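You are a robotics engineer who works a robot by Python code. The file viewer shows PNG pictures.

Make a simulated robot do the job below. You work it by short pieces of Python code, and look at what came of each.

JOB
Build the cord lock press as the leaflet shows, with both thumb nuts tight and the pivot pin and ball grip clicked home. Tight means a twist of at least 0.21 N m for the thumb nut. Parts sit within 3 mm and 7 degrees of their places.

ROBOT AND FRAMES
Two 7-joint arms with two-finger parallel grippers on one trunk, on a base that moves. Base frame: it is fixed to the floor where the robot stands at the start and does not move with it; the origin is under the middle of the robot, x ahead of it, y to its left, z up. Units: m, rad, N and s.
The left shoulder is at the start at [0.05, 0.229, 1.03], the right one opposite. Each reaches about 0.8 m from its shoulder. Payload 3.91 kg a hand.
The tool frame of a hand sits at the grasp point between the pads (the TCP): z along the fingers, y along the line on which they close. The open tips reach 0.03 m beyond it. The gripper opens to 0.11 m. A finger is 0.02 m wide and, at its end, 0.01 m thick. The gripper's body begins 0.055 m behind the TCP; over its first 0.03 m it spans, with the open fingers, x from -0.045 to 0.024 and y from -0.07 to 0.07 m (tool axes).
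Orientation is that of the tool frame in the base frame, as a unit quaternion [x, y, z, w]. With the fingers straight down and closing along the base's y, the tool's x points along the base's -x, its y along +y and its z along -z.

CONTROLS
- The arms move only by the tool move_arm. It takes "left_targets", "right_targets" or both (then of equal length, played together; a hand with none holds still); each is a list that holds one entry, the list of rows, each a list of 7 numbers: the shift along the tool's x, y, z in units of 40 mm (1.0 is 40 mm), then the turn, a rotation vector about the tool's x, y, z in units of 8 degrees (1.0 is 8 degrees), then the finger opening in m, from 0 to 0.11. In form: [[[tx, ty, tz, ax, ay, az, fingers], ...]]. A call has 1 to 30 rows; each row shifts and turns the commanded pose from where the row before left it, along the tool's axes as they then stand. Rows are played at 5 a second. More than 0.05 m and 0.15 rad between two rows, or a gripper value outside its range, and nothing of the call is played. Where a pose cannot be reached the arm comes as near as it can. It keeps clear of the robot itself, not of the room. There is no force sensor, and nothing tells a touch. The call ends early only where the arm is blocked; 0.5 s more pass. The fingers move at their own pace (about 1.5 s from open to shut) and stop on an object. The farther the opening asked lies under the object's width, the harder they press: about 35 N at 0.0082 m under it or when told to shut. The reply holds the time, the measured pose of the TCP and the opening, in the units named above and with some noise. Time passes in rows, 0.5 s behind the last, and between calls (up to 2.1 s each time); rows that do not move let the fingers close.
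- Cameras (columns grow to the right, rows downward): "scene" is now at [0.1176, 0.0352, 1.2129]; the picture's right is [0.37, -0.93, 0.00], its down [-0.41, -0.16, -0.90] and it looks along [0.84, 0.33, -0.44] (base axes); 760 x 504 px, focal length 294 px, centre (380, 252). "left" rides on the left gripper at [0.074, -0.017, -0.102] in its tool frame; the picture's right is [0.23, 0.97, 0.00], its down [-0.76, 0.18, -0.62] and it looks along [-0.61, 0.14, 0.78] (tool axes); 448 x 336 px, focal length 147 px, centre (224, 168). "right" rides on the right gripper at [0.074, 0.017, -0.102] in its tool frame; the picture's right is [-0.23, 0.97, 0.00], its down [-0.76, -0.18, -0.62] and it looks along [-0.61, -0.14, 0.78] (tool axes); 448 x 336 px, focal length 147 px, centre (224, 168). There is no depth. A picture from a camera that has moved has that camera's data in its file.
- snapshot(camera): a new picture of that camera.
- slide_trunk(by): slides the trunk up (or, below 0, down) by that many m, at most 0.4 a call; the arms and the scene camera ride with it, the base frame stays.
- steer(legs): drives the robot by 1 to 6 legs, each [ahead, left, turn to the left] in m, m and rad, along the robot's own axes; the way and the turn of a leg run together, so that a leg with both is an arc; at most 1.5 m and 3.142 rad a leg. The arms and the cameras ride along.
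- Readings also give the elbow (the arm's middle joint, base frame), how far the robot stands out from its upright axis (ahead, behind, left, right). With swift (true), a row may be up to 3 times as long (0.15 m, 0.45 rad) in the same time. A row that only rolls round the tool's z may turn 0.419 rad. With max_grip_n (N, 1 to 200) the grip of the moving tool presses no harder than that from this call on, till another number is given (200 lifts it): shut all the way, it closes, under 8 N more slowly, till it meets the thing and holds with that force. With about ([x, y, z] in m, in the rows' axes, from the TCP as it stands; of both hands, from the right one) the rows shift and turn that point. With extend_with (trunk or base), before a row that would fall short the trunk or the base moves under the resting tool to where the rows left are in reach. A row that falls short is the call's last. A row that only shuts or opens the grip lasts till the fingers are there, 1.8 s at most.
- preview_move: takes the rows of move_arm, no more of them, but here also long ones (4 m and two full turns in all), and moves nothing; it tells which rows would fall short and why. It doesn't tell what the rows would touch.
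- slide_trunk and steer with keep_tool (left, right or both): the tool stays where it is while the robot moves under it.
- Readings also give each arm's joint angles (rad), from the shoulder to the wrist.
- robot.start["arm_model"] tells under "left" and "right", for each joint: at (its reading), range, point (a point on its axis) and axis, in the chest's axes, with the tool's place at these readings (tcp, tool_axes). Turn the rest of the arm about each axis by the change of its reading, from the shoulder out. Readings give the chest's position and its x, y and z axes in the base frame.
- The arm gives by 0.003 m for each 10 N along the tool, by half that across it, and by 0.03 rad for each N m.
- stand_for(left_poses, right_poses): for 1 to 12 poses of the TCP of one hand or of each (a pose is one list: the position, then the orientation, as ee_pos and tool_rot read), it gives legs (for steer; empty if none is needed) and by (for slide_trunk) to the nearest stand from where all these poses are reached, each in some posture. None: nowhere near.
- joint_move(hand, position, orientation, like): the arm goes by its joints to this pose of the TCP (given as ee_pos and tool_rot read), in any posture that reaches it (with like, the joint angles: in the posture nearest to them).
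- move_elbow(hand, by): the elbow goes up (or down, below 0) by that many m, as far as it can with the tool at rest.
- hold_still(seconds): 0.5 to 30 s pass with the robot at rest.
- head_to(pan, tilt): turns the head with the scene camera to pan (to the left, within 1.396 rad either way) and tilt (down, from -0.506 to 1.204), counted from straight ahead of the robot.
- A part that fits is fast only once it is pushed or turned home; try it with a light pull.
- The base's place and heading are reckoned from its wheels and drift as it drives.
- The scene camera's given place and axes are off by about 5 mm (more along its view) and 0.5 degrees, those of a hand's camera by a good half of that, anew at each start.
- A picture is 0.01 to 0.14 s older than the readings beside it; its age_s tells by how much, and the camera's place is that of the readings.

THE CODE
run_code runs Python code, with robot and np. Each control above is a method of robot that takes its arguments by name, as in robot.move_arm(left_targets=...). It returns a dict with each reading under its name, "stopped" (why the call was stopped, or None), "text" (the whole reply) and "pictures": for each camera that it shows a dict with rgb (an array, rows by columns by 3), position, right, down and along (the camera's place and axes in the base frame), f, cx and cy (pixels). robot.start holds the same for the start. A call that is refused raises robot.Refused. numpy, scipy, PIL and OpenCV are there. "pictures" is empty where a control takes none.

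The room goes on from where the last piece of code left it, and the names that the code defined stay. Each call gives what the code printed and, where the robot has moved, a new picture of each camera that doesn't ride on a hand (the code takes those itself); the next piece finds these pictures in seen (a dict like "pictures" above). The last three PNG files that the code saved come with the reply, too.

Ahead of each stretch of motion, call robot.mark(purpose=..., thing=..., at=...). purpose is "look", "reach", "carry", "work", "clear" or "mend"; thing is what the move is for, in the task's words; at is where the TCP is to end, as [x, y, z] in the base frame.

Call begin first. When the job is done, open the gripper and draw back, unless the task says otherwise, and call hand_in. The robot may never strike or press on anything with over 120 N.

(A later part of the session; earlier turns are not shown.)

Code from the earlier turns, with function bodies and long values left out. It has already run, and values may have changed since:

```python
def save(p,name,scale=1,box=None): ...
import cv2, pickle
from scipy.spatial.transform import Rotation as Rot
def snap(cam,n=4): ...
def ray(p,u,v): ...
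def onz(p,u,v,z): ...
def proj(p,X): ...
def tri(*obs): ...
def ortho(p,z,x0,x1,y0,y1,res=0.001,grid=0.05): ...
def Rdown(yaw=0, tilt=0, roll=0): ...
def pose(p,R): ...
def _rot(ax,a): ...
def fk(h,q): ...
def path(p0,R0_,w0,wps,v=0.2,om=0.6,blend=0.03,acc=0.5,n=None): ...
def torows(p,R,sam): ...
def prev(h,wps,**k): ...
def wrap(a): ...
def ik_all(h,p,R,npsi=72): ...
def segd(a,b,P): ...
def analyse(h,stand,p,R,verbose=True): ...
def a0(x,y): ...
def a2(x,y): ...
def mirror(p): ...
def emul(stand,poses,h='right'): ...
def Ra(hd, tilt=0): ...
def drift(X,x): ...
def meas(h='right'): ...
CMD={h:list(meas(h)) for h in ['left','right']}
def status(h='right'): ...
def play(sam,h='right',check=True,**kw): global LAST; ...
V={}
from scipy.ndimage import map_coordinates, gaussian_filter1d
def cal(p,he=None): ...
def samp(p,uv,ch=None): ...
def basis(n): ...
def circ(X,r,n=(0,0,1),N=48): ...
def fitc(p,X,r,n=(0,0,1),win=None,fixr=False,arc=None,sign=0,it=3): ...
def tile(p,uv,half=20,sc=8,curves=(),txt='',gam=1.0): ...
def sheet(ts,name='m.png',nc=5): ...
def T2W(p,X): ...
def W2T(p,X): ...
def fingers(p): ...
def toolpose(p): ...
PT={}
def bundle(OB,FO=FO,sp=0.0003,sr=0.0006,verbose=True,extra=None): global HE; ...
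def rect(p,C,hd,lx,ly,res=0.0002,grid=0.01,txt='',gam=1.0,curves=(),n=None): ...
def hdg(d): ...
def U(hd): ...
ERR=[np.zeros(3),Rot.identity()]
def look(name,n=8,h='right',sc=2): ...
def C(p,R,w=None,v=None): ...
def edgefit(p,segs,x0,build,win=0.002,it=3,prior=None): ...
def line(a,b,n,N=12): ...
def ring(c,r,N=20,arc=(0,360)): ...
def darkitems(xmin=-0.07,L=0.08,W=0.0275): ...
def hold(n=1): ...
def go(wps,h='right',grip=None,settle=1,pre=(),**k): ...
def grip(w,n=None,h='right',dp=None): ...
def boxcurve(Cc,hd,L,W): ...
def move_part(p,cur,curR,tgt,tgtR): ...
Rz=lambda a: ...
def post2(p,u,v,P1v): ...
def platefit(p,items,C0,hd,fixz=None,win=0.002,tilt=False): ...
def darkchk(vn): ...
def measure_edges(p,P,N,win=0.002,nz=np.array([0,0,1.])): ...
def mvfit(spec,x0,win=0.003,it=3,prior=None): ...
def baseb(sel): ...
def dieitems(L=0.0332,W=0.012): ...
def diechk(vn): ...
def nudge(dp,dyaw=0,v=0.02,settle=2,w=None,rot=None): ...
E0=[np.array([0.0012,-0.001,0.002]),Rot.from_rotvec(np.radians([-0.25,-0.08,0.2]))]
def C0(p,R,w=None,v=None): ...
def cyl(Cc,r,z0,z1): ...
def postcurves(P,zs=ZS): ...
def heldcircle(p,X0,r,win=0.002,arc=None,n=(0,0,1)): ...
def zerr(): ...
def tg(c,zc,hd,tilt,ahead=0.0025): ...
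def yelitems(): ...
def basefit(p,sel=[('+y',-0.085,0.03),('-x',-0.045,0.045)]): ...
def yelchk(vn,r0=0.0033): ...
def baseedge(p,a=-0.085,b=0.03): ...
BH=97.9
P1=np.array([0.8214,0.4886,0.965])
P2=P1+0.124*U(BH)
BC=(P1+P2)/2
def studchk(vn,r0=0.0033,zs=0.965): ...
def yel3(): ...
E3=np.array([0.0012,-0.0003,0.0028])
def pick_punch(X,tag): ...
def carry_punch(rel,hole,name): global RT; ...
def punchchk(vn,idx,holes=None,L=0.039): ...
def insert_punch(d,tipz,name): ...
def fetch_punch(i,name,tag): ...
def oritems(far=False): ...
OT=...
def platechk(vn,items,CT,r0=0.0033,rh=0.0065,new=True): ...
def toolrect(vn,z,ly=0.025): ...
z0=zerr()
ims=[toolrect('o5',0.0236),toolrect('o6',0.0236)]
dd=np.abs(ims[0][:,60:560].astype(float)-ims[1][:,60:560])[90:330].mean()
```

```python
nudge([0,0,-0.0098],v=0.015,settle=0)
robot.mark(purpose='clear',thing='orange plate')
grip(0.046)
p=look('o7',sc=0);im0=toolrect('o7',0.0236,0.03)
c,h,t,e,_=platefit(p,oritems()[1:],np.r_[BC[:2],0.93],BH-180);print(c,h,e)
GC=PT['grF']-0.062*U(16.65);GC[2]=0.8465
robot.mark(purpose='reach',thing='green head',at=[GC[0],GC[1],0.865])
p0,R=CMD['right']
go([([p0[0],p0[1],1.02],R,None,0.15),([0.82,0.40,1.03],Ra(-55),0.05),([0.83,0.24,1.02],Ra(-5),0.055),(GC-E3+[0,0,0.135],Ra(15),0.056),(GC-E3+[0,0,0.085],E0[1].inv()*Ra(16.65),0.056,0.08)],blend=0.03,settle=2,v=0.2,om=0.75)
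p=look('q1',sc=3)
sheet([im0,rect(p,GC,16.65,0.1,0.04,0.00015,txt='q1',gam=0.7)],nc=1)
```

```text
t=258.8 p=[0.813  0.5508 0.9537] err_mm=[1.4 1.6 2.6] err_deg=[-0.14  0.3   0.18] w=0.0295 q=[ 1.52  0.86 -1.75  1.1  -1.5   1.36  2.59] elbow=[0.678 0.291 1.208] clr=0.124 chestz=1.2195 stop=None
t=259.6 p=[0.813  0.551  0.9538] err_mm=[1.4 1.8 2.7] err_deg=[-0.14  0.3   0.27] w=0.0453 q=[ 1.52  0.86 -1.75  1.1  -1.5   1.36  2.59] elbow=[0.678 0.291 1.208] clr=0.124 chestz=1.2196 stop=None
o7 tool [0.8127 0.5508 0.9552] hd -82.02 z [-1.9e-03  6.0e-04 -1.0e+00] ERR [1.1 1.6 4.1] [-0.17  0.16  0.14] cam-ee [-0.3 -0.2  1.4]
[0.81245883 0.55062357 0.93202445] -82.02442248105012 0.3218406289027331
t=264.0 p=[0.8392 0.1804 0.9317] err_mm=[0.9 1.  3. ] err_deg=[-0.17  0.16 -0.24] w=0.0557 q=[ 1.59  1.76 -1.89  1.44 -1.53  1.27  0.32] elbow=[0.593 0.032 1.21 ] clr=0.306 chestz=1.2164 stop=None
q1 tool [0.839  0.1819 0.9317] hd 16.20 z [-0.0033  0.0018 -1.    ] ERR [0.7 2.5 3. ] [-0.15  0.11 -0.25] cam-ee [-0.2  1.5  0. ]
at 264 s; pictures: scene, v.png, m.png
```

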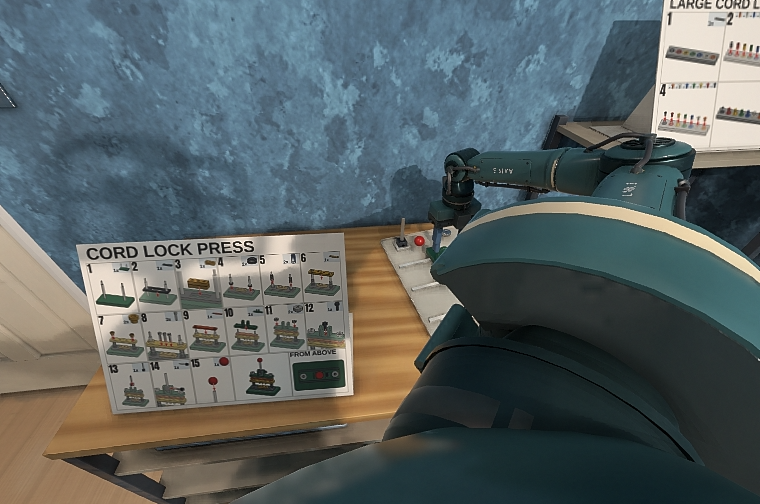

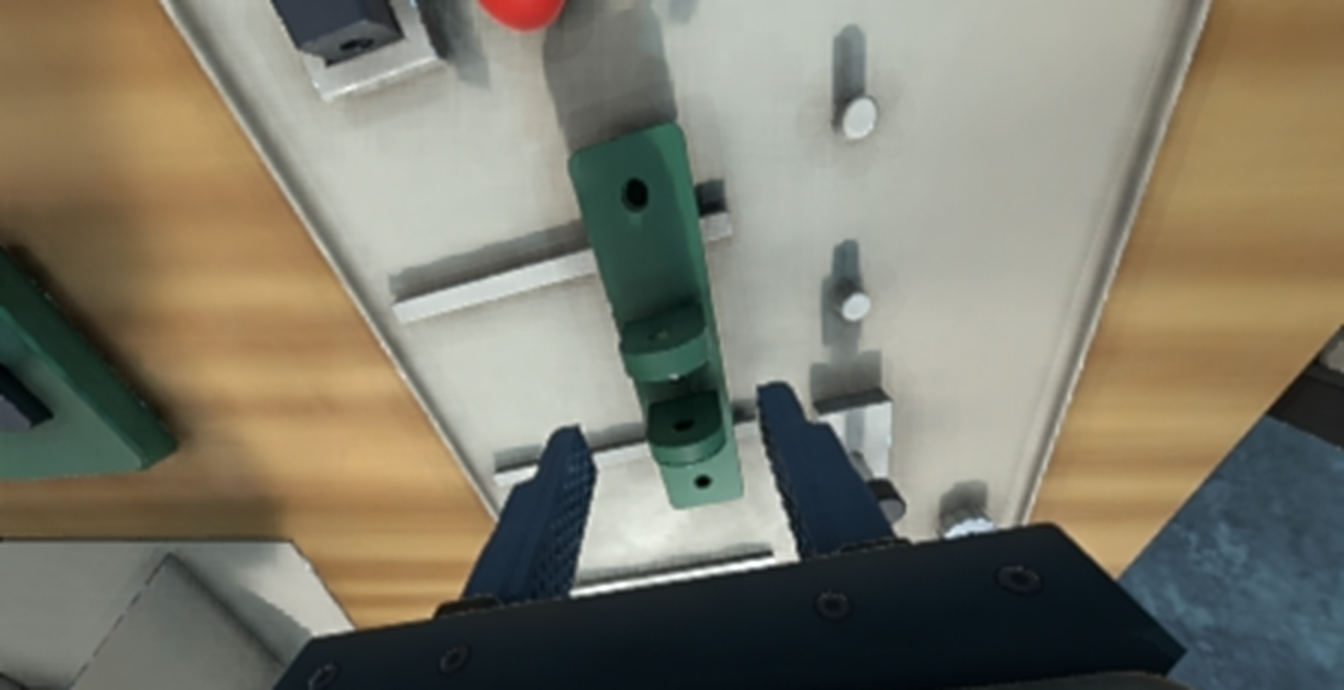

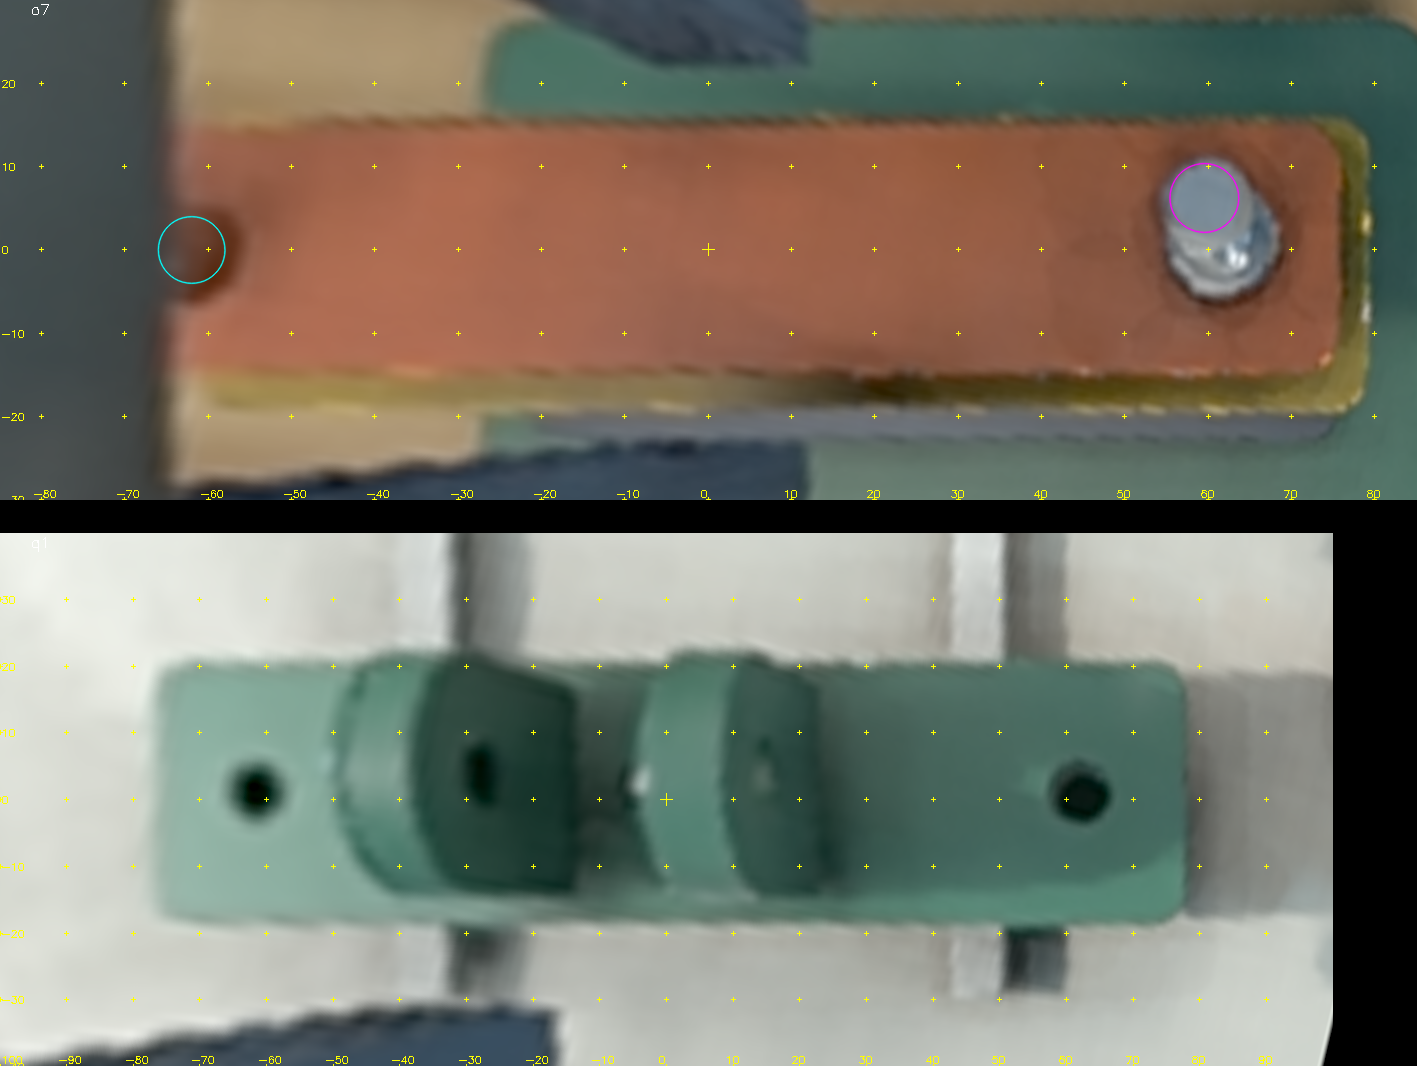

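```python
def gritems(far=False):
    it=[ring([0.062,0,0],0.0043,24),line([0.028,0.019,0],[0.068,0.019,0],[0,1,0],12),line([0.028,-0.019,0],[0.068,-0.019,0],[0,-1,0],12),line([0.0775,-0.012,0],[0.0775,0.012,0],[1,0,0],8)]
    return it+([ring([-0.062,0,0],0.0043,24),line([-0.07,0.019,0],[-0.055,0.019,0],[0,1,0],6),line([-0.07,-0.019,0],[0.0,-0.019,0],[0,-1,0],16)] if far else [])
c,h,t,e,_=platefit(p,gritems(True),GC+[0,0.001,0],16.5);print(c,h,e)
ERR[0]=np.array([0.001,0.0013,0.003]);ERR[1]=Rot.from_rotvec(np.radians([-0.15,0.1,0]))
go([C([c[0],c[1],0.863],Ra(h-0.2),0.049,0.06)],settle=1)
p=look('q2',sc=0);c,h,t,e,_=platefit(p,gritems(),c,h,fixz=0.8465);rel=(W2T(p,c)*1000).round(1);print(c,h,e,rel)
if np.abs(rel[:2]).max()<3.5:
    grip(0.027)
    GT=W2T(p,c);GT[1]=0.0004
    robot.mark(purpose='carry',thing='green head onto the studs',at=[BC[0],BC[1],0.969])
    p0=CMD['right'][0];E2=np.array([0.001,0.0012,0.003]);Rh=Rot.from_rotvec(np.radians([0.15,-0.15,-0.15]))*Ra(BH-180-0.2);g=np.r_[BC[:2],0.965+0.012+0.006]-Ra(BH-180).apply(GT)-E2
    go([(p0+[0,0,0.125],None,None,0.15),([0.82,0.32,1.03],Ra(-32)),([0.818,0.45,1.03],Ra(-74)),(g+[0,0,0.025],Rh),(g,Rh,None,0.04)],blend=0.04,om=0.7,settle=2)
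    p=look('q3',sc=3)
```

```text
[0.83947092 0.17986807 0.8473948 ] 16.58958566064899 0.35477340487526005
t=265.8 p=[0.839  0.1797 0.8634] err_mm=[0.5 1.1 3.4] err_deg=[-0.17  0.21  0.29] w=0.0494 q=[ 1.47  1.65 -2.04  1.35 -1.42  1.02  0.29] elbow=[0.613 0.055 1.21 ] clr=0.302 chestz=1.2164 stop=None
q2 tool [0.8389 0.1797 0.8644] hd 16.68 z [ 0.0017  0.     -1.    ] ERR [0.4 1.1 4.4] [-0.15  0.    0.3 ] cam-ee [-0.1  0.   1. ]
[0.83896394 0.17884086 0.84650011] 16.695566535163017 0.694294439132801 [-0.2  0.8 17.9]
t=266.4 p=[0.8391 0.1793 0.8635] err_mm=[0.6 0.7 3.5] err_deg=[-0.15  0.1   0.16] w=0.0399 q=[ 1.47  1.65 -2.04  1.35 -1.42  1.02  0.29] elbow=[0.612 0.056 1.209] clr=0.302 chestz=1.2164 stop=None
t=271.5 p=[0.8149 0.5481 1.0006] err_mm=[ 2.6 -0.6  2.7] err_deg=[0.   0.32 0.15] w=0.0399 q=[ 1.6   0.89 -1.73  1.14 -1.5   1.46  2.61] elbow=[0.679 0.281 1.221] clr=0.149 chestz=1.2185 stop=None
q3 tool [0.8147 0.5493 1.0017] hd -82.31 z [-6.0e-04  2.2e-03 -1.0e+00] ERR [2.4 0.7 3.8] [-0.02  0.18  0.14] cam-ee [-0.2  1.2  1.1]
at 272 s; pictures: scene, v.png
```

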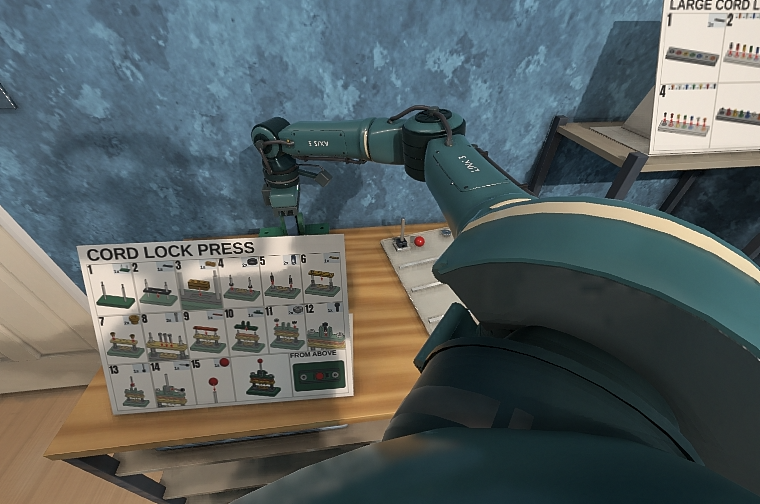

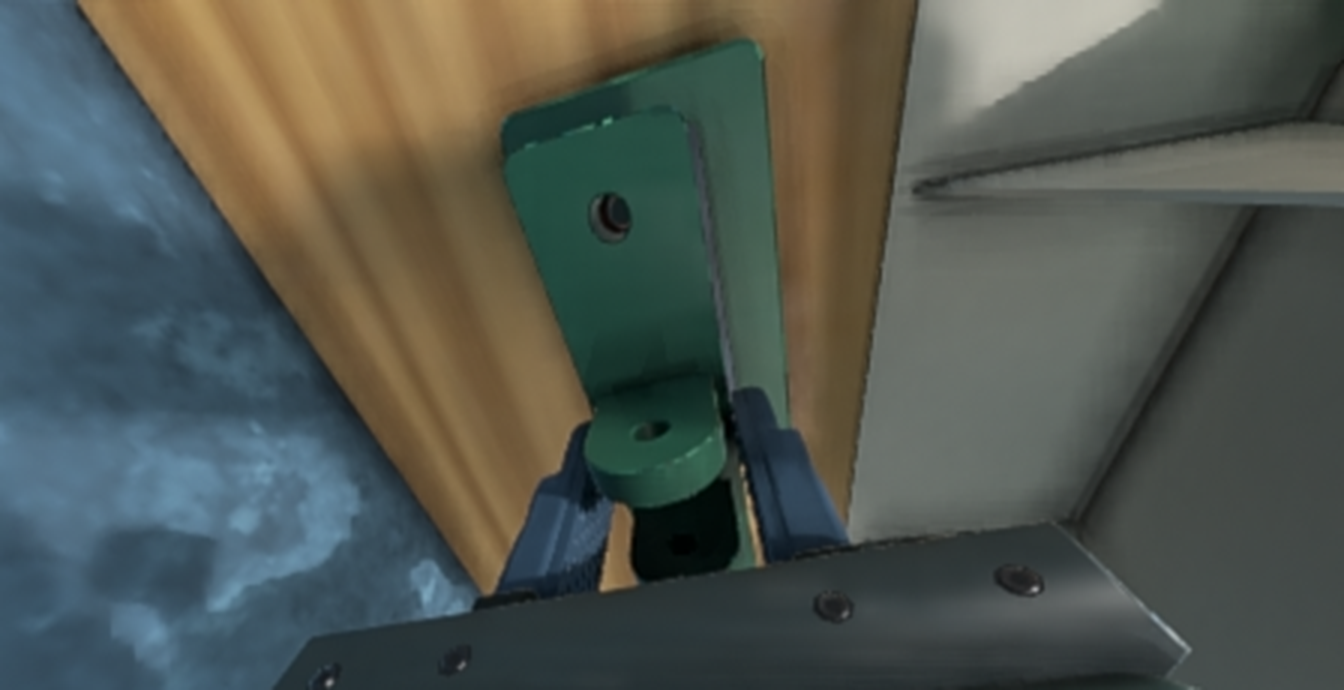

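```python
import inspect
status()
```

```text
t=271.5 p=[0.8149 0.5481 1.0006] err_mm=[ 2.6 -0.6  2.7] err_deg=[0.   0.32 0.15] w=0.0399 q=[ 1.6   0.89 -1.73  1.14 -1.5   1.46  2.61] elbow=[0.679 0.281 1.221] clr=0.149 chestz=1.2185 stop=None
at 272 s; pictures: none, as the robot has not moved
```

```python
r=platechk('q3',gritems(),GT,rh=0.0043,new=False)
im=toolrect('q3',0.0179); print(type(im))
try: im.save('t.png')
except Exception as e: print(e)
```

```text
plate [0.8146 0.5493 0.9838] -83.2 pitch -6.07 0.55 [ 0.1  0.1 17.9]
stud [0.8227 0.4887 0.965 ] 3.1 0.19 off [  0.8   1.  -18.8] base (np.float64(98.1), np.float64(1.46), np.float64(0.21)) dyaw 1.3
<class 'numpy.ndarray'>
'numpy.ndarray' object has no attribute 'save'
at 272 s; pictures: m.png
```

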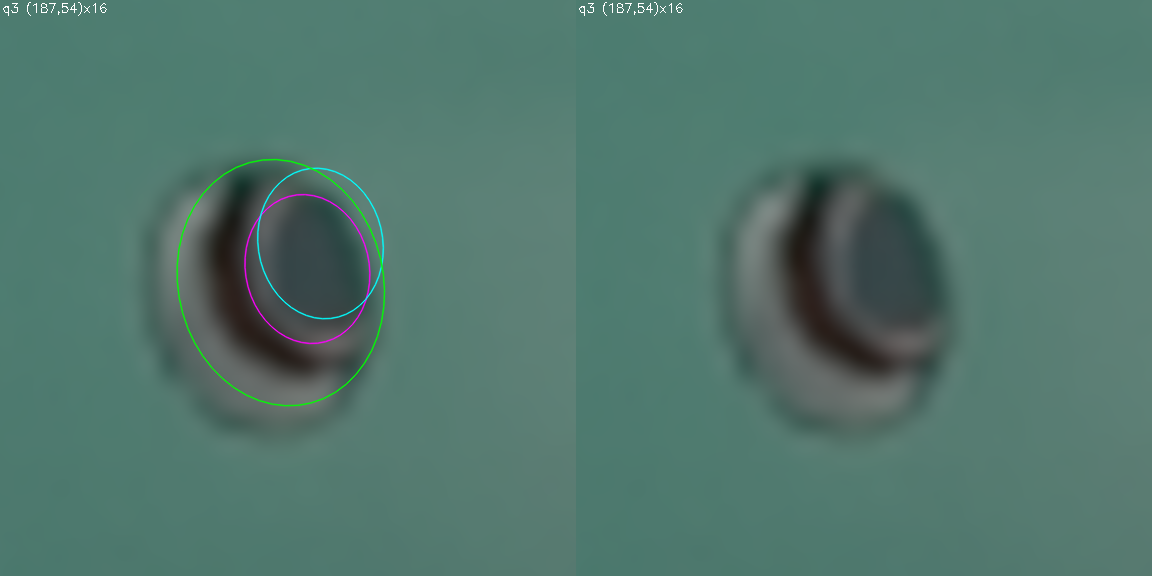

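```python
sheet([im]); save(V['q3'],'v.png',3,(0,0,448,300))
```

```text
at 272 s; pictures: m.png, v.png
```

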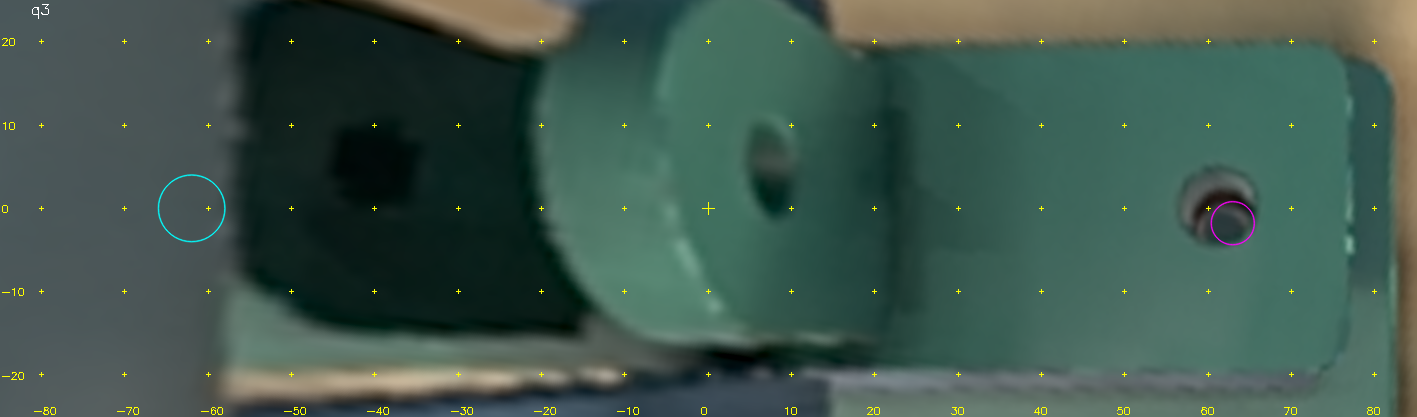

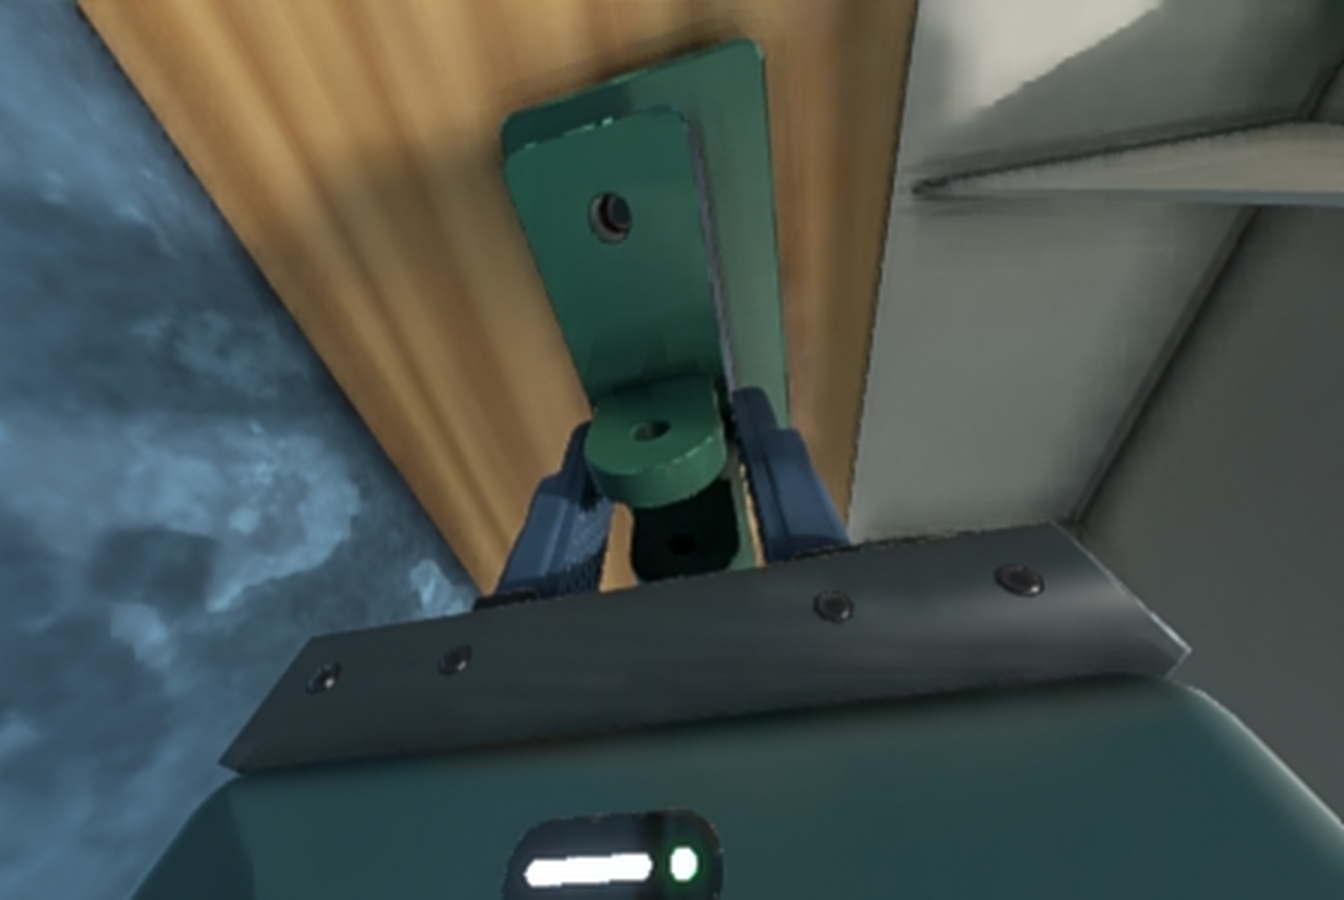

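```python
def headchk(vn,new=True):
    p=look(vn,sc=0) if new else cal(V[vn])
    H=T2W(p,[0.0618,0.0002,0.0179]);H,r_,e=fitc(p,H,0.0047,win=0.0009);print('hole',H.round(4),round(r_*1000,2),round(e,2),(W2T(p,H)*1000).round(1))
    Xs=np.r_[H[:2],0.965];Xs,r2,e=fitc(p,Xs,0.003,win=0.0010);Xs,r2,e=fitc(p,Xs,0.003,win=0.0007);b=baseedge(p)
    print('stud',Xs.round(4),round(r2*1000,2),round(e,2),'off',((Xs-H)*1000).round(2),'base',b,'tool hd',round(hdg(p['tR'].apply([1,0,0])),2))
    sheet([tile(p,proj(p,H),18,16,[circ(Xs,r2),circ(np.r_[H[:2],0.965],0.003),circ(H,r_)],vn,0.6),tile(p,proj(p,H),18,16,[],vn,0.6)])
    return p,H,Xs
p,H,Xs=headchk('q3',False)
# long edges of head
for s,(a,b) in [(1,(0.03,0.068)),(-1,(0.03,0.068)),(1,(-0.055,-0.02))]:
    xs=np.linspace(a,b,20);t=np.linspace(-0.002,0.002,41)
    P=np.array([T2W(p,[x,s*0.0195,0.0179]) for x in xs]);N=p['tR'].apply([0,s,0])
    I=samp(p,proj(p,P[:,None]+N*t[None,:,None]));g=np.linalg.norm(gaussian_filter1d(I,2,axis=1,order=1,mode='nearest'),axis=2)**3
    e=(g*t).sum(1)/g.sum(1);y=s*(0.0195+e);k=np.polyfit(xs,y,1);print(s,a,b,'slope deg',np.degrees(k[0]).round(2),'y mid',(y.mean()*1000).round(2))
```

```text
hole [0.8228 0.4885 0.9836] 4.79 0.16 [61.4  0.2 17.9]
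stud [0.8227 0.4886 0.965 ] 3.08 0.12 off [ -0.05   0.18 -18.62] base (np.float64(98.1), np.float64(1.46), np.float64(0.21)) tool hd -82.31
1 0.03 0.068 slope deg 0.37 y mid 20.16
-1 0.03 0.068 slope deg -0.01 y mid -19.84
1 -0.055 -0.02 slope deg 0.72 y mid 20.15
at 272 s; pictures: m.png
```

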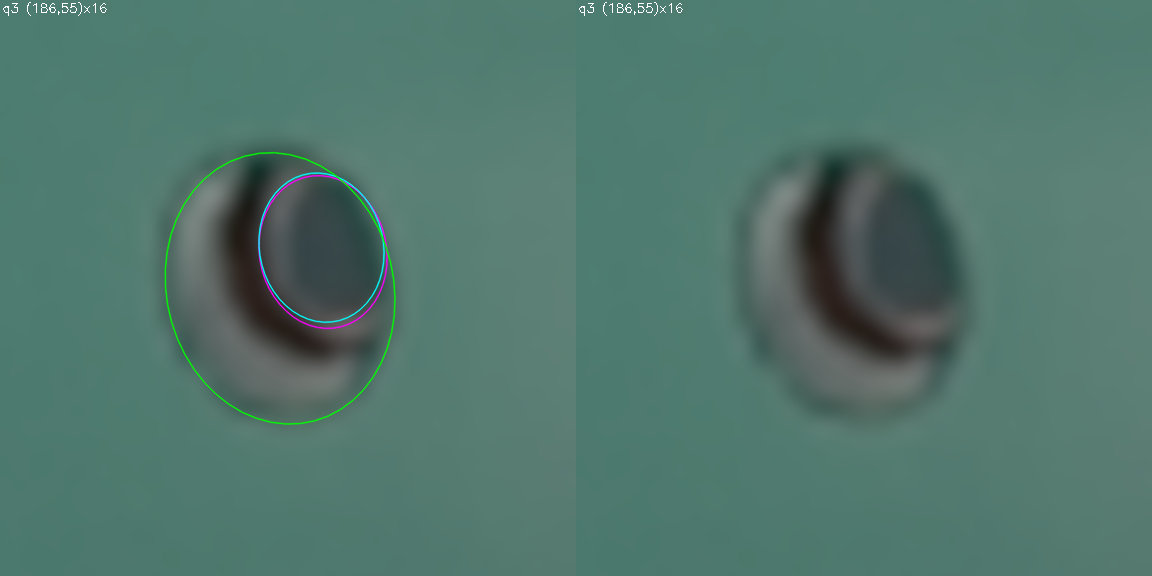

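```python
robot.mark(purpose='carry',thing='green head',at=[0.8147,0.5493,0.970])
print(zerr())
nudge([0,0,-0.012],dyaw=0.1,v=0.014,settle=1)
print(zerr())
p,H,Xs=headchk('q4')
```

```text
2.729545623424978
t=272.8 p=[0.8137 0.5499 0.9895] err_mm=[1.4 1.2 3.6] err_deg=[0.   0.32 0.22] w=0.0399 q=[ 1.58  0.88 -1.73  1.13 -1.5   1.44  2.6 ] elbow=[0.681 0.28  1.218] clr=0.144 chestz=1.2184 stop=None
3.629545623425101
q4 tool [0.8133 0.55   0.9905] hd -82.14 z [-0.0019  0.0025 -1.    ] ERR [1.  1.3 4.6] [-0.01  0.26  0.21] cam-ee [-0.4  0.1  1. ]
hole [0.8216 0.4889 0.9724] 4.88 0.15 [61.7  0.  17.9]
stud [0.8211 0.4885 0.965 ] 3.06 0.09 off [-0.59 -0.34 -7.41] base (np.float64(98.05), np.float64(2.06), np.float64(0.19)) tool hd -82.14
at 273 s; pictures: scene, m.png
```

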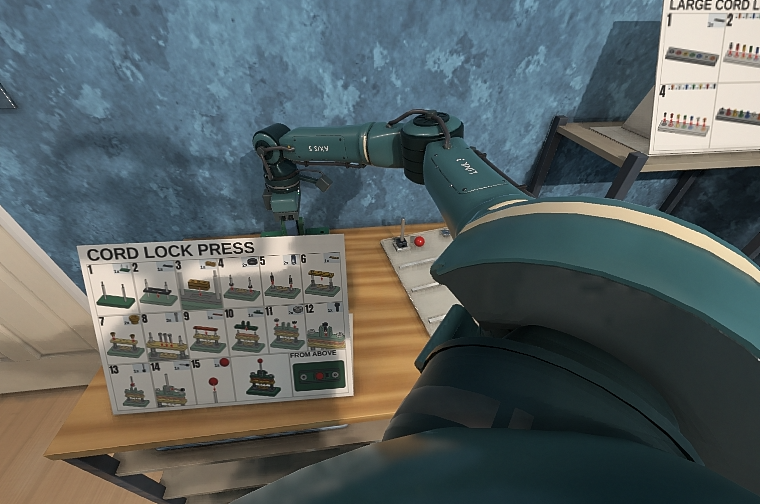

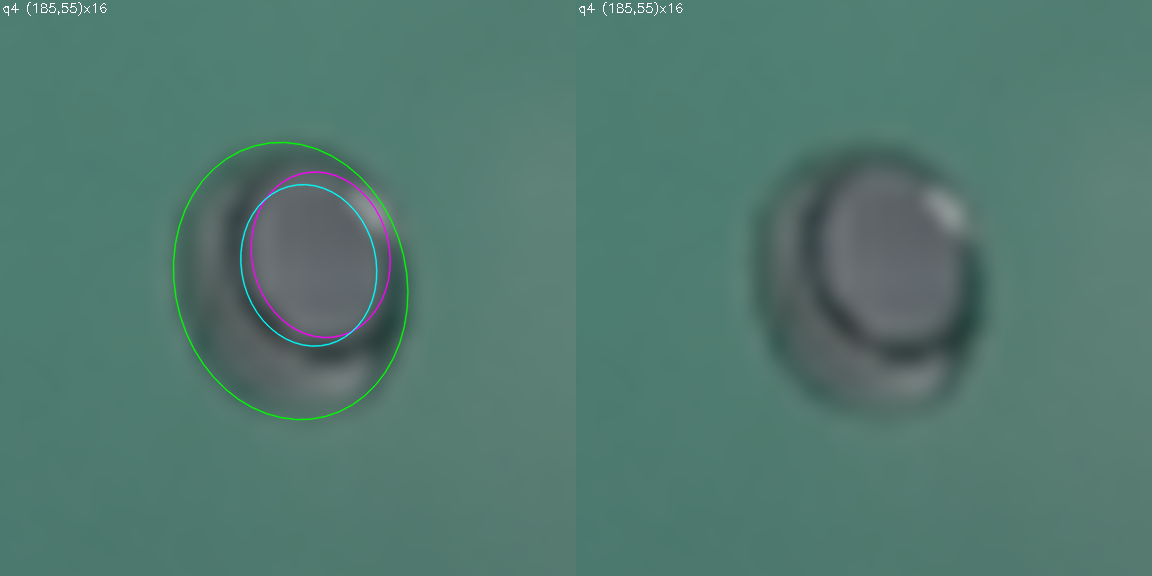

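```python
nudge([-0.0002,-0.0002,-0.008],v=0.014,settle=0)
z=zerr();print(z)
if z<5.5:
    nudge([0,0,-0.0135],v=0.016,settle=2);print(zerr())
p=look('q5')
```

```text
t=273.7 p=[0.8144 0.5506 0.9782] err_mm=[2.3 2.1 0.3] err_deg=[0.   0.32 0.22] w=0.0399 q=[ 1.56  0.88 -1.73  1.13 -1.5   1.42  2.6 ] elbow=[0.678 0.284 1.213] clr=0.136 chestz=1.2185 stop=None
0.3295456234250205
t=275.2 p=[0.8127 0.5502 0.9744] err_mm=[ 0.6  1.7 10. ] err_deg=[-0.07  0.24  0.22] w=0.0399 q=[ 1.55  0.87 -1.73  1.12 -1.5   1.41  2.6 ] elbow=[0.681 0.283 1.213] clr=0.135 chestz=1.2198 stop=None
10.029545623425062
q5 tool [0.8131 0.5505 0.9749] hd -82.18 z [ 0.0012 -0.0011 -1.    ] ERR [ 1.   2.1 10.6] [-0.21  0.08  0.17] cam-ee [0.4 0.3 0.5]
at 275 s; pictures: scene, v.png
```

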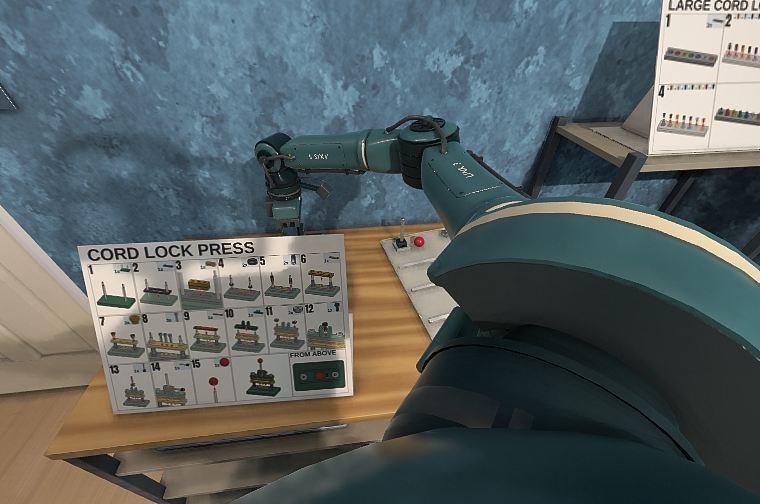

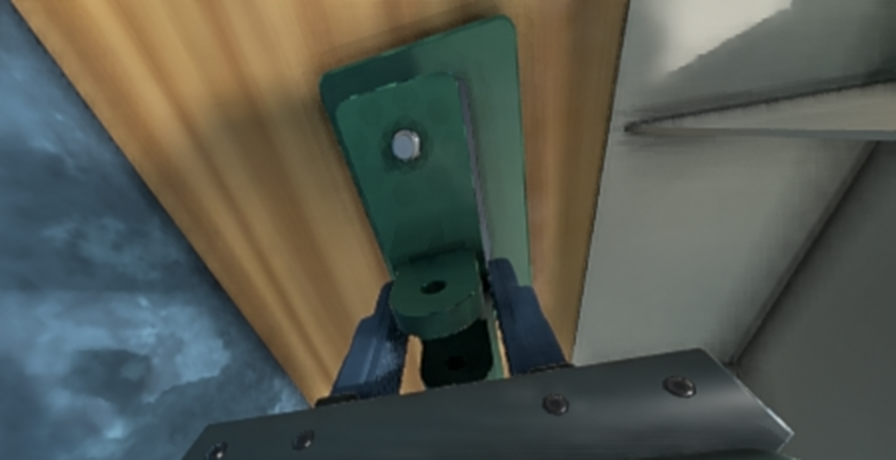

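```python
print(list(V.keys()))
out=[]
for k,v in V.items():
    if 'tp' not in v: continue
    try: q=cal(v)
    except Exception as e: continue
    for nm,P in (('P1',P1),('P2',P2)):
        X=np.r_[P[:2],0.945];d=X-q['position'];uv=proj(q,X);dist=np.linalg.norm(d);el=np.degrees(np.arcsin(-d[2]/dist))
        if d@q['along']>0 and 10<uv[0]<438 and 10<uv[1]<200 and dist<0.25 and el<62: out.append((round(dist,3),k,nm,round(el),uv.round()))
for o in sorted(out,key=lambda x:x[0]): print(o)
```

```text
['b1', 'b2', 't1', 'd1', 'd1b', 'd2', 'd3', 'd4', 'd5', 'd6', 'd7', 'd8', 'd9', 'e1', 'e2', 'e3', 'e4', 'e5', 'e6', 'e7', 'r1', 'r2', 'r3', 'r4', 'r5', 's1', 's2', 's3', 's4', 's5', 's6', 'u1', 'u2', 'u3', 'u4', 'u5', 'u6', 'v1', 'v2', 'v3', 'v4', 'v5', 'y1', 'y2', 'y3', 'y4', 'y5', 'y6', 'y7', 'y8', 'g1', 'g2', 'g3', 'g4', 'g5', 'g6', 'g7', 'g8', 'g9', 'h1', 'h2', 'h3', 'h4', 'h5', 'h6', 'k1', 'k2', 'k3', 'k3b', 'k4', 'k5', 'l1', 'l2', 'l3', 'l4', 'l5', 'n1', 'n2', 'n3', 'n4', 'n5', 'o1', 'o2', 'o3', 'o4', 'o5', 'o6', 'o7', 'q1', 'q2', 'q3', 'q4', 'q5']
(np.float64(0.035), 'd9', 'P1', 59, array([154., 118.]))
(np.float64(0.037), 'd8', 'P1', 62, array([157., 113.]))
(np.float64(0.104), 'r5', 'P2', 47, array([223., 180.]))
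(np.float64(0.122), 'g9', 'P2', 56, array([223., 157.]))
(np.float64(0.125), 'g8', 'P2', 56, array([224., 159.]))
(np.float64(0.147), 'g7', 'P2', 61, array([224., 144.]))
(np.float64(0.152), 'k5', 'P2', 43, array([233., 192.]))
(np.float64(0.17), 'o7', 'P2', 40, array([236., 199.]))
(np.float64(0.174), 'd6', 'P2', 41, array([236., 197.]))
(np.float64(0.176), 'y6', 'P2', 41, array([236., 195.]))
(np.float64(0.176), 'k4', 'P2', 51, array([231., 171.]))
(np.float64(0.176), 'o6', 'P2', 42, array([235., 193.]))
(np.float64(0.18), 'k3', 'P2', 52, array([230., 166.]))
(np.float64(0.18), 'k3b', 'P2', 52, array([230., 166.]))
(np.float64(0.182), 'h6', 'P2', 42, array([130.,  25.]))
(np.float64(0.182), 'o4', 'P2', 45, array([236., 186.]))
(np.float64(0.182), 'o5', 'P2', 44, array([235., 189.]))
(np.float64(0.183), 'h5', 'P2', 42, array([131.,  27.]))
(np.float64(0.184), 'y5', 'P2', 44, array([236., 187.]))
(np.float64(0.184), 'q5', 'P2', 44, array([235., 187.]))
(np.float64(0.186), 'd5', 'P2', 45, array([236., 186.]))
(np.float64(0.186), 'l4', 'P2', 46, array([235., 183.]))
(np.float64(0.19), 'd4', 'P2', 45, array([237., 185.]))
(np.float64(0.191), 'l3', 'P2', 48, array([232., 177.]))
(np.float64(0.192), 's5', 'P2', 46, array([155.,  33.]))
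(np.float64(0.195), 'q4', 'P2', 47, array([235., 178.]))
(np.float64(0.202), 'n4', 'P2', 42, array([238., 192.]))
(np.float64(0.203), 's4', 'P2', 49, array([162.,  43.]))
(np.float64(0.204), 'q3', 'P2', 49, array([235., 173.]))
(np.float64(0.205), 'y3', 'P2', 51, array([233., 170.]))
(np.float64(0.205), 'y4', 'P2', 51, array([233., 170.]))
(np.float64(0.205), 'o3', 'P2', 50, array([234., 172.]))
(np.float64(0.206), 'd3', 'P2', 51, array([235., 172.]))
(np.float64(0.207), 'h4', 'P2', 50, array([156.,  56.]))
(np.float64(0.207), 'n3', 'P2', 44, array([236., 188.]))
(np.float64(0.211), 'v4', 'P2', 50, array([156.,  55.]))
(np.float64(0.224), 's3', 'P2', 53, array([176.,  58.]))
(np.float64(0.229), 'h3', 'P2', 54, array([169.,  69.]))
(np.float64(0.24), 'v3', 'P2', 56, array([175.,  75.]))
at 275 s; pictures: none, as the robot has not moved
```

```python
T=[]
for k,P,hf in [('s5',P2,16),('h6',P2,16),('s6',P2,16),('u5',P2,16),('r5',P2,24),('g9',P2,24)]:
    q=cal(V[k]);X=np.r_[P[:2],0.950]
    uv=proj(q,X)
    if not(0<uv[0]<448 and 0<uv[1]<336): continue
    T.append(tile(q,uv,hf,int(240/hf),[circ(np.r_[P[:2],0.965],0.003),circ(np.r_[P[:2],0.945],0.006),circ(np.r_[P[:2],0.940],0.006)],k,0.7))
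sheet(T,nc=3)
q=cal(V['q5'])
Xs,r2,e=fitc(q,np.r_[P1[:2],0.965],0.003,win=0.0012);Xs,r2,e=fitc(q,Xs,0.003,win=0.0008);print(Xs,r2,e,W2T(q,Xs)*1000)
cv2.imwrite('t.png',np.vstack([toolrect('q5',0.0179),toolrect('q4',0.0179)])[...,::-1])
```

```text
[0.82067914 0.48853763 0.965     ] 0.003923367502964999 0.15887006131570053 [62.41119156  0.95971639 10.00241035]
at 275 s; pictures: m.png, t.png
```

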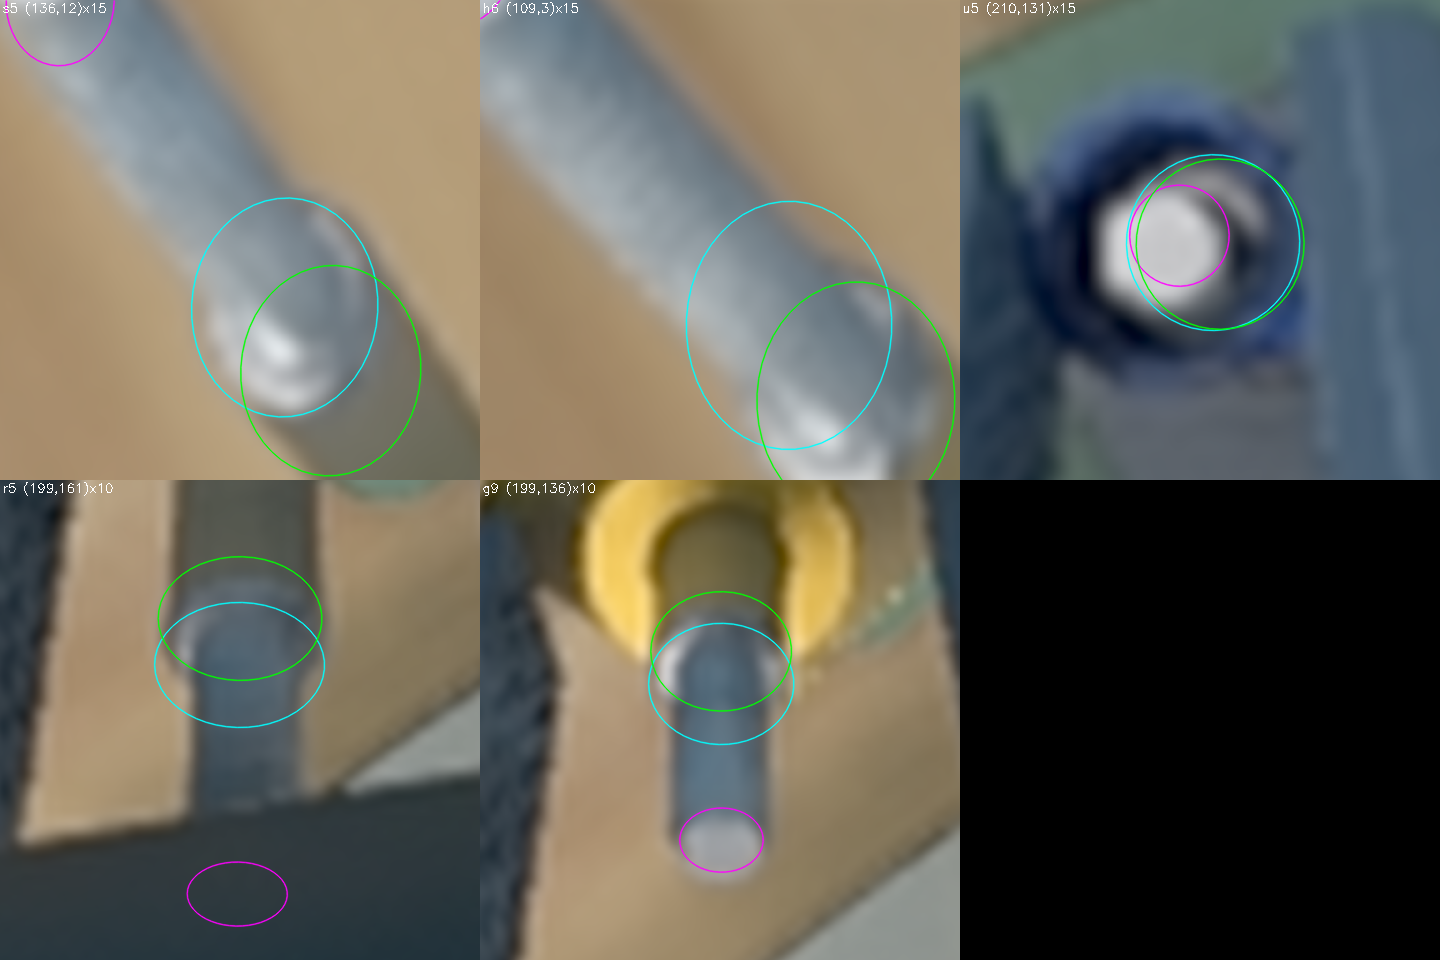

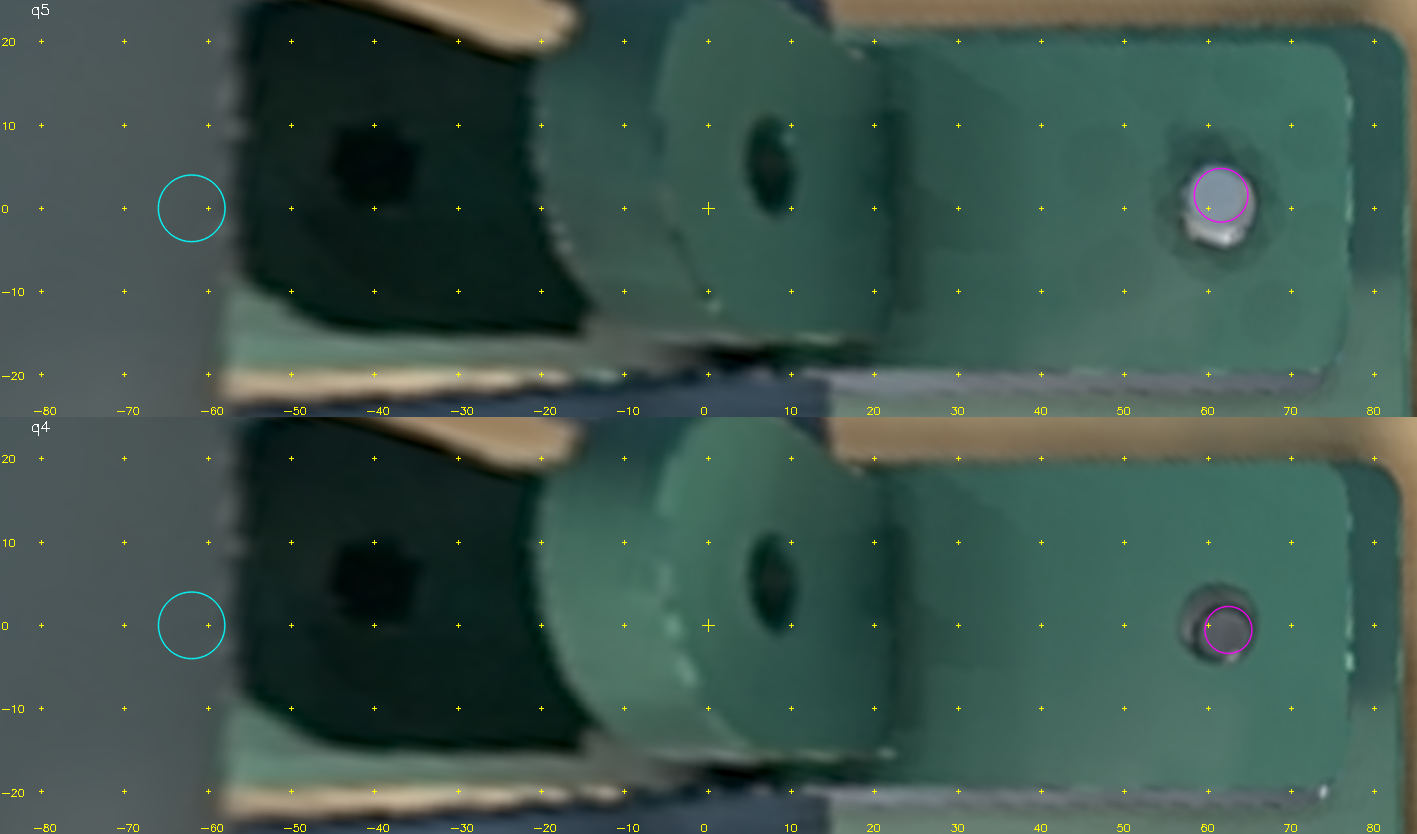

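```python
def best(X,n=6,maxv=200):
    out=[]
    for k,v in V.items():
        if 'tp' not in v: continue
        q=cal(v);d=np.array(X)-q['position'];uv=proj(q,np.array(X));dist=np.linalg.norm(d);el=np.degrees(np.arcsin(-d[2]/dist))
        if d@q['along']>0 and 12<uv[0]<436 and 12<uv[1]<maxv: out.append((round(float(dist),3),k,round(el),round(hdg(d)),uv.round().tolist()))
    return sorted(out,key=lambda x:x[0])[:n]
N1=np.array([0.744,0.0,0.8405]);N2=np.array([0.9953,0.1407,0.8416])
for X in (N1,N2): print(best(X,12))
T=[]
for X in (N1,N2):
    for o in best(X,4):
        q=cal(V[o[1]]);T.append(tile(q,proj(q,X),40,6,[circ(X,0.014)],o[1],0.8))
sheet(T,nc=4)
```

```text
[(0.148, 'r2', 53, 162, [310.0, 130.0]), (0.149, 'k2', 80, 24, [192.0, 57.0]), (0.16, 'l2', 65, 18, [139.0, 54.0]), (0.162, 'g2', 51, 55, [137.0, 137.0]), (0.176, 'o2', 44, -83, [429.0, 37.0]), (0.181, 'k1', 83, 27, [200.0, 57.0]), (0.182, 'n2', 53, 18, [87.0, 56.0]), (0.19, 'l1', 70, 22, [157.0, 58.0]), (0.198, 'g1', 59, 55, [154.0, 121.0]), (0.202, 'r1', 63, 162, [287.0, 109.0]), (0.208, 'n1', 59, 17, [110.0, 52.0]), (0.209, 'o1', 52, -83, [376.0, 40.0])]
[(0.154, 's2', 62, 97, [178.0, 189.0]), (0.167, 'h2', 63, 64, [169.0, 141.0]), (0.176, 'v2', 63, 25, [213.0, 76.0]), (0.189, 's1', 67, 98, [191.0, 182.0]), (0.192, 'h1', 66, 63, [179.0, 141.0]), (0.204, 'v1', 67, 25, [219.0, 88.0]), (0.213, 'u2', 49, 22, [200.0, 17.0]), (0.216, 'e1', 49, 74, [112.0, 121.0]), (0.217, 'e2', 43, 57, [51.0, 92.0]), (0.233, 'u1', 54, 22, [208.0, 40.0]), (0.263, 'r2', 26, 45, [32.0, 182.0]), (0.296, 'r1', 37, 46, [81.0, 154.0])]
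at 275 s; pictures: m.png
```

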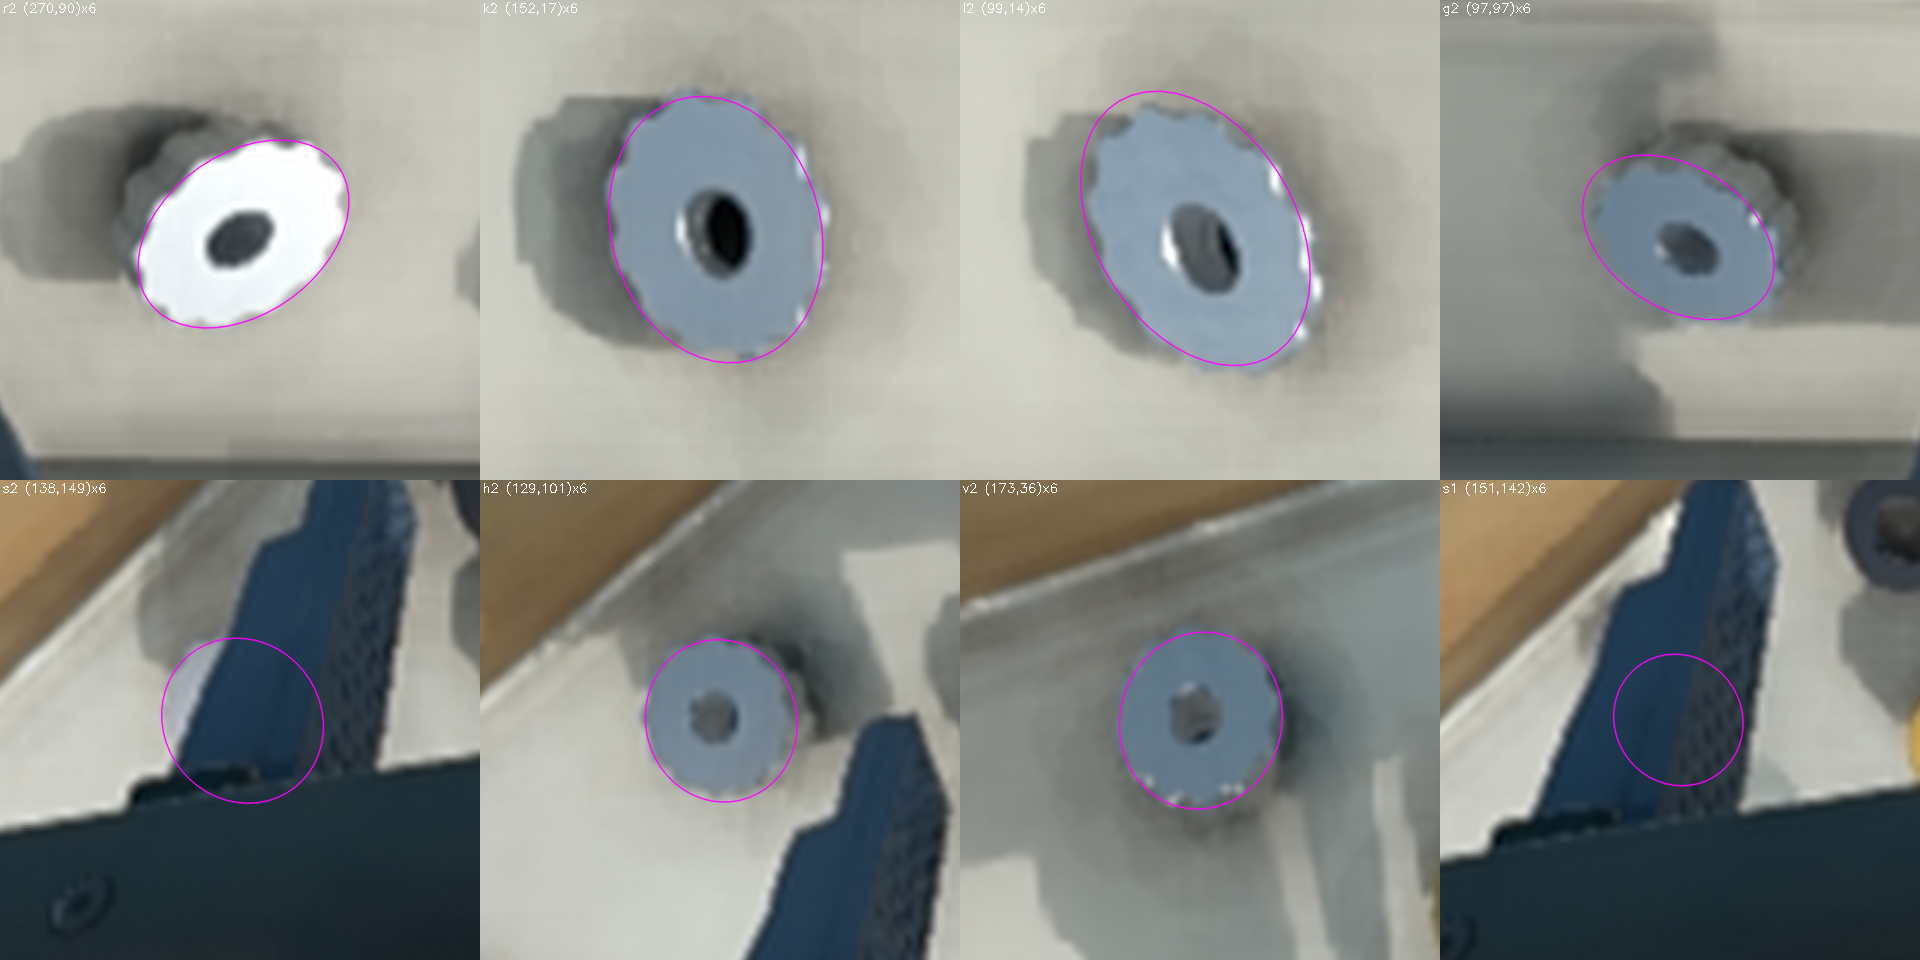

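```python
q=cal(V['s1']);print(q['w'])
cc=T2W(q,[0.010,0,0]);a=q['tR'].apply([0,1,0]);b=q['tR'].apply([0,0,1])
i1=rect(q,cc,0,0.06,0.045,0.00015,txt='x=10',gam=0.6,n=(a,b))
q=cal(V['q3']);print(q['w'])
cc=T2W(q,[0.010,0,0]);a=q['tR'].apply([0,1,0]);b=q['tR'].apply([0,0,1])
i2=rect(q,cc,0,0.06,0.045,0.00015,txt='x=10',gam=0.6,n=(a,b))
sheet([i1,i2],nc=2)
```

```text
0.038
0.0399
at 275 s; pictures: m.png
```

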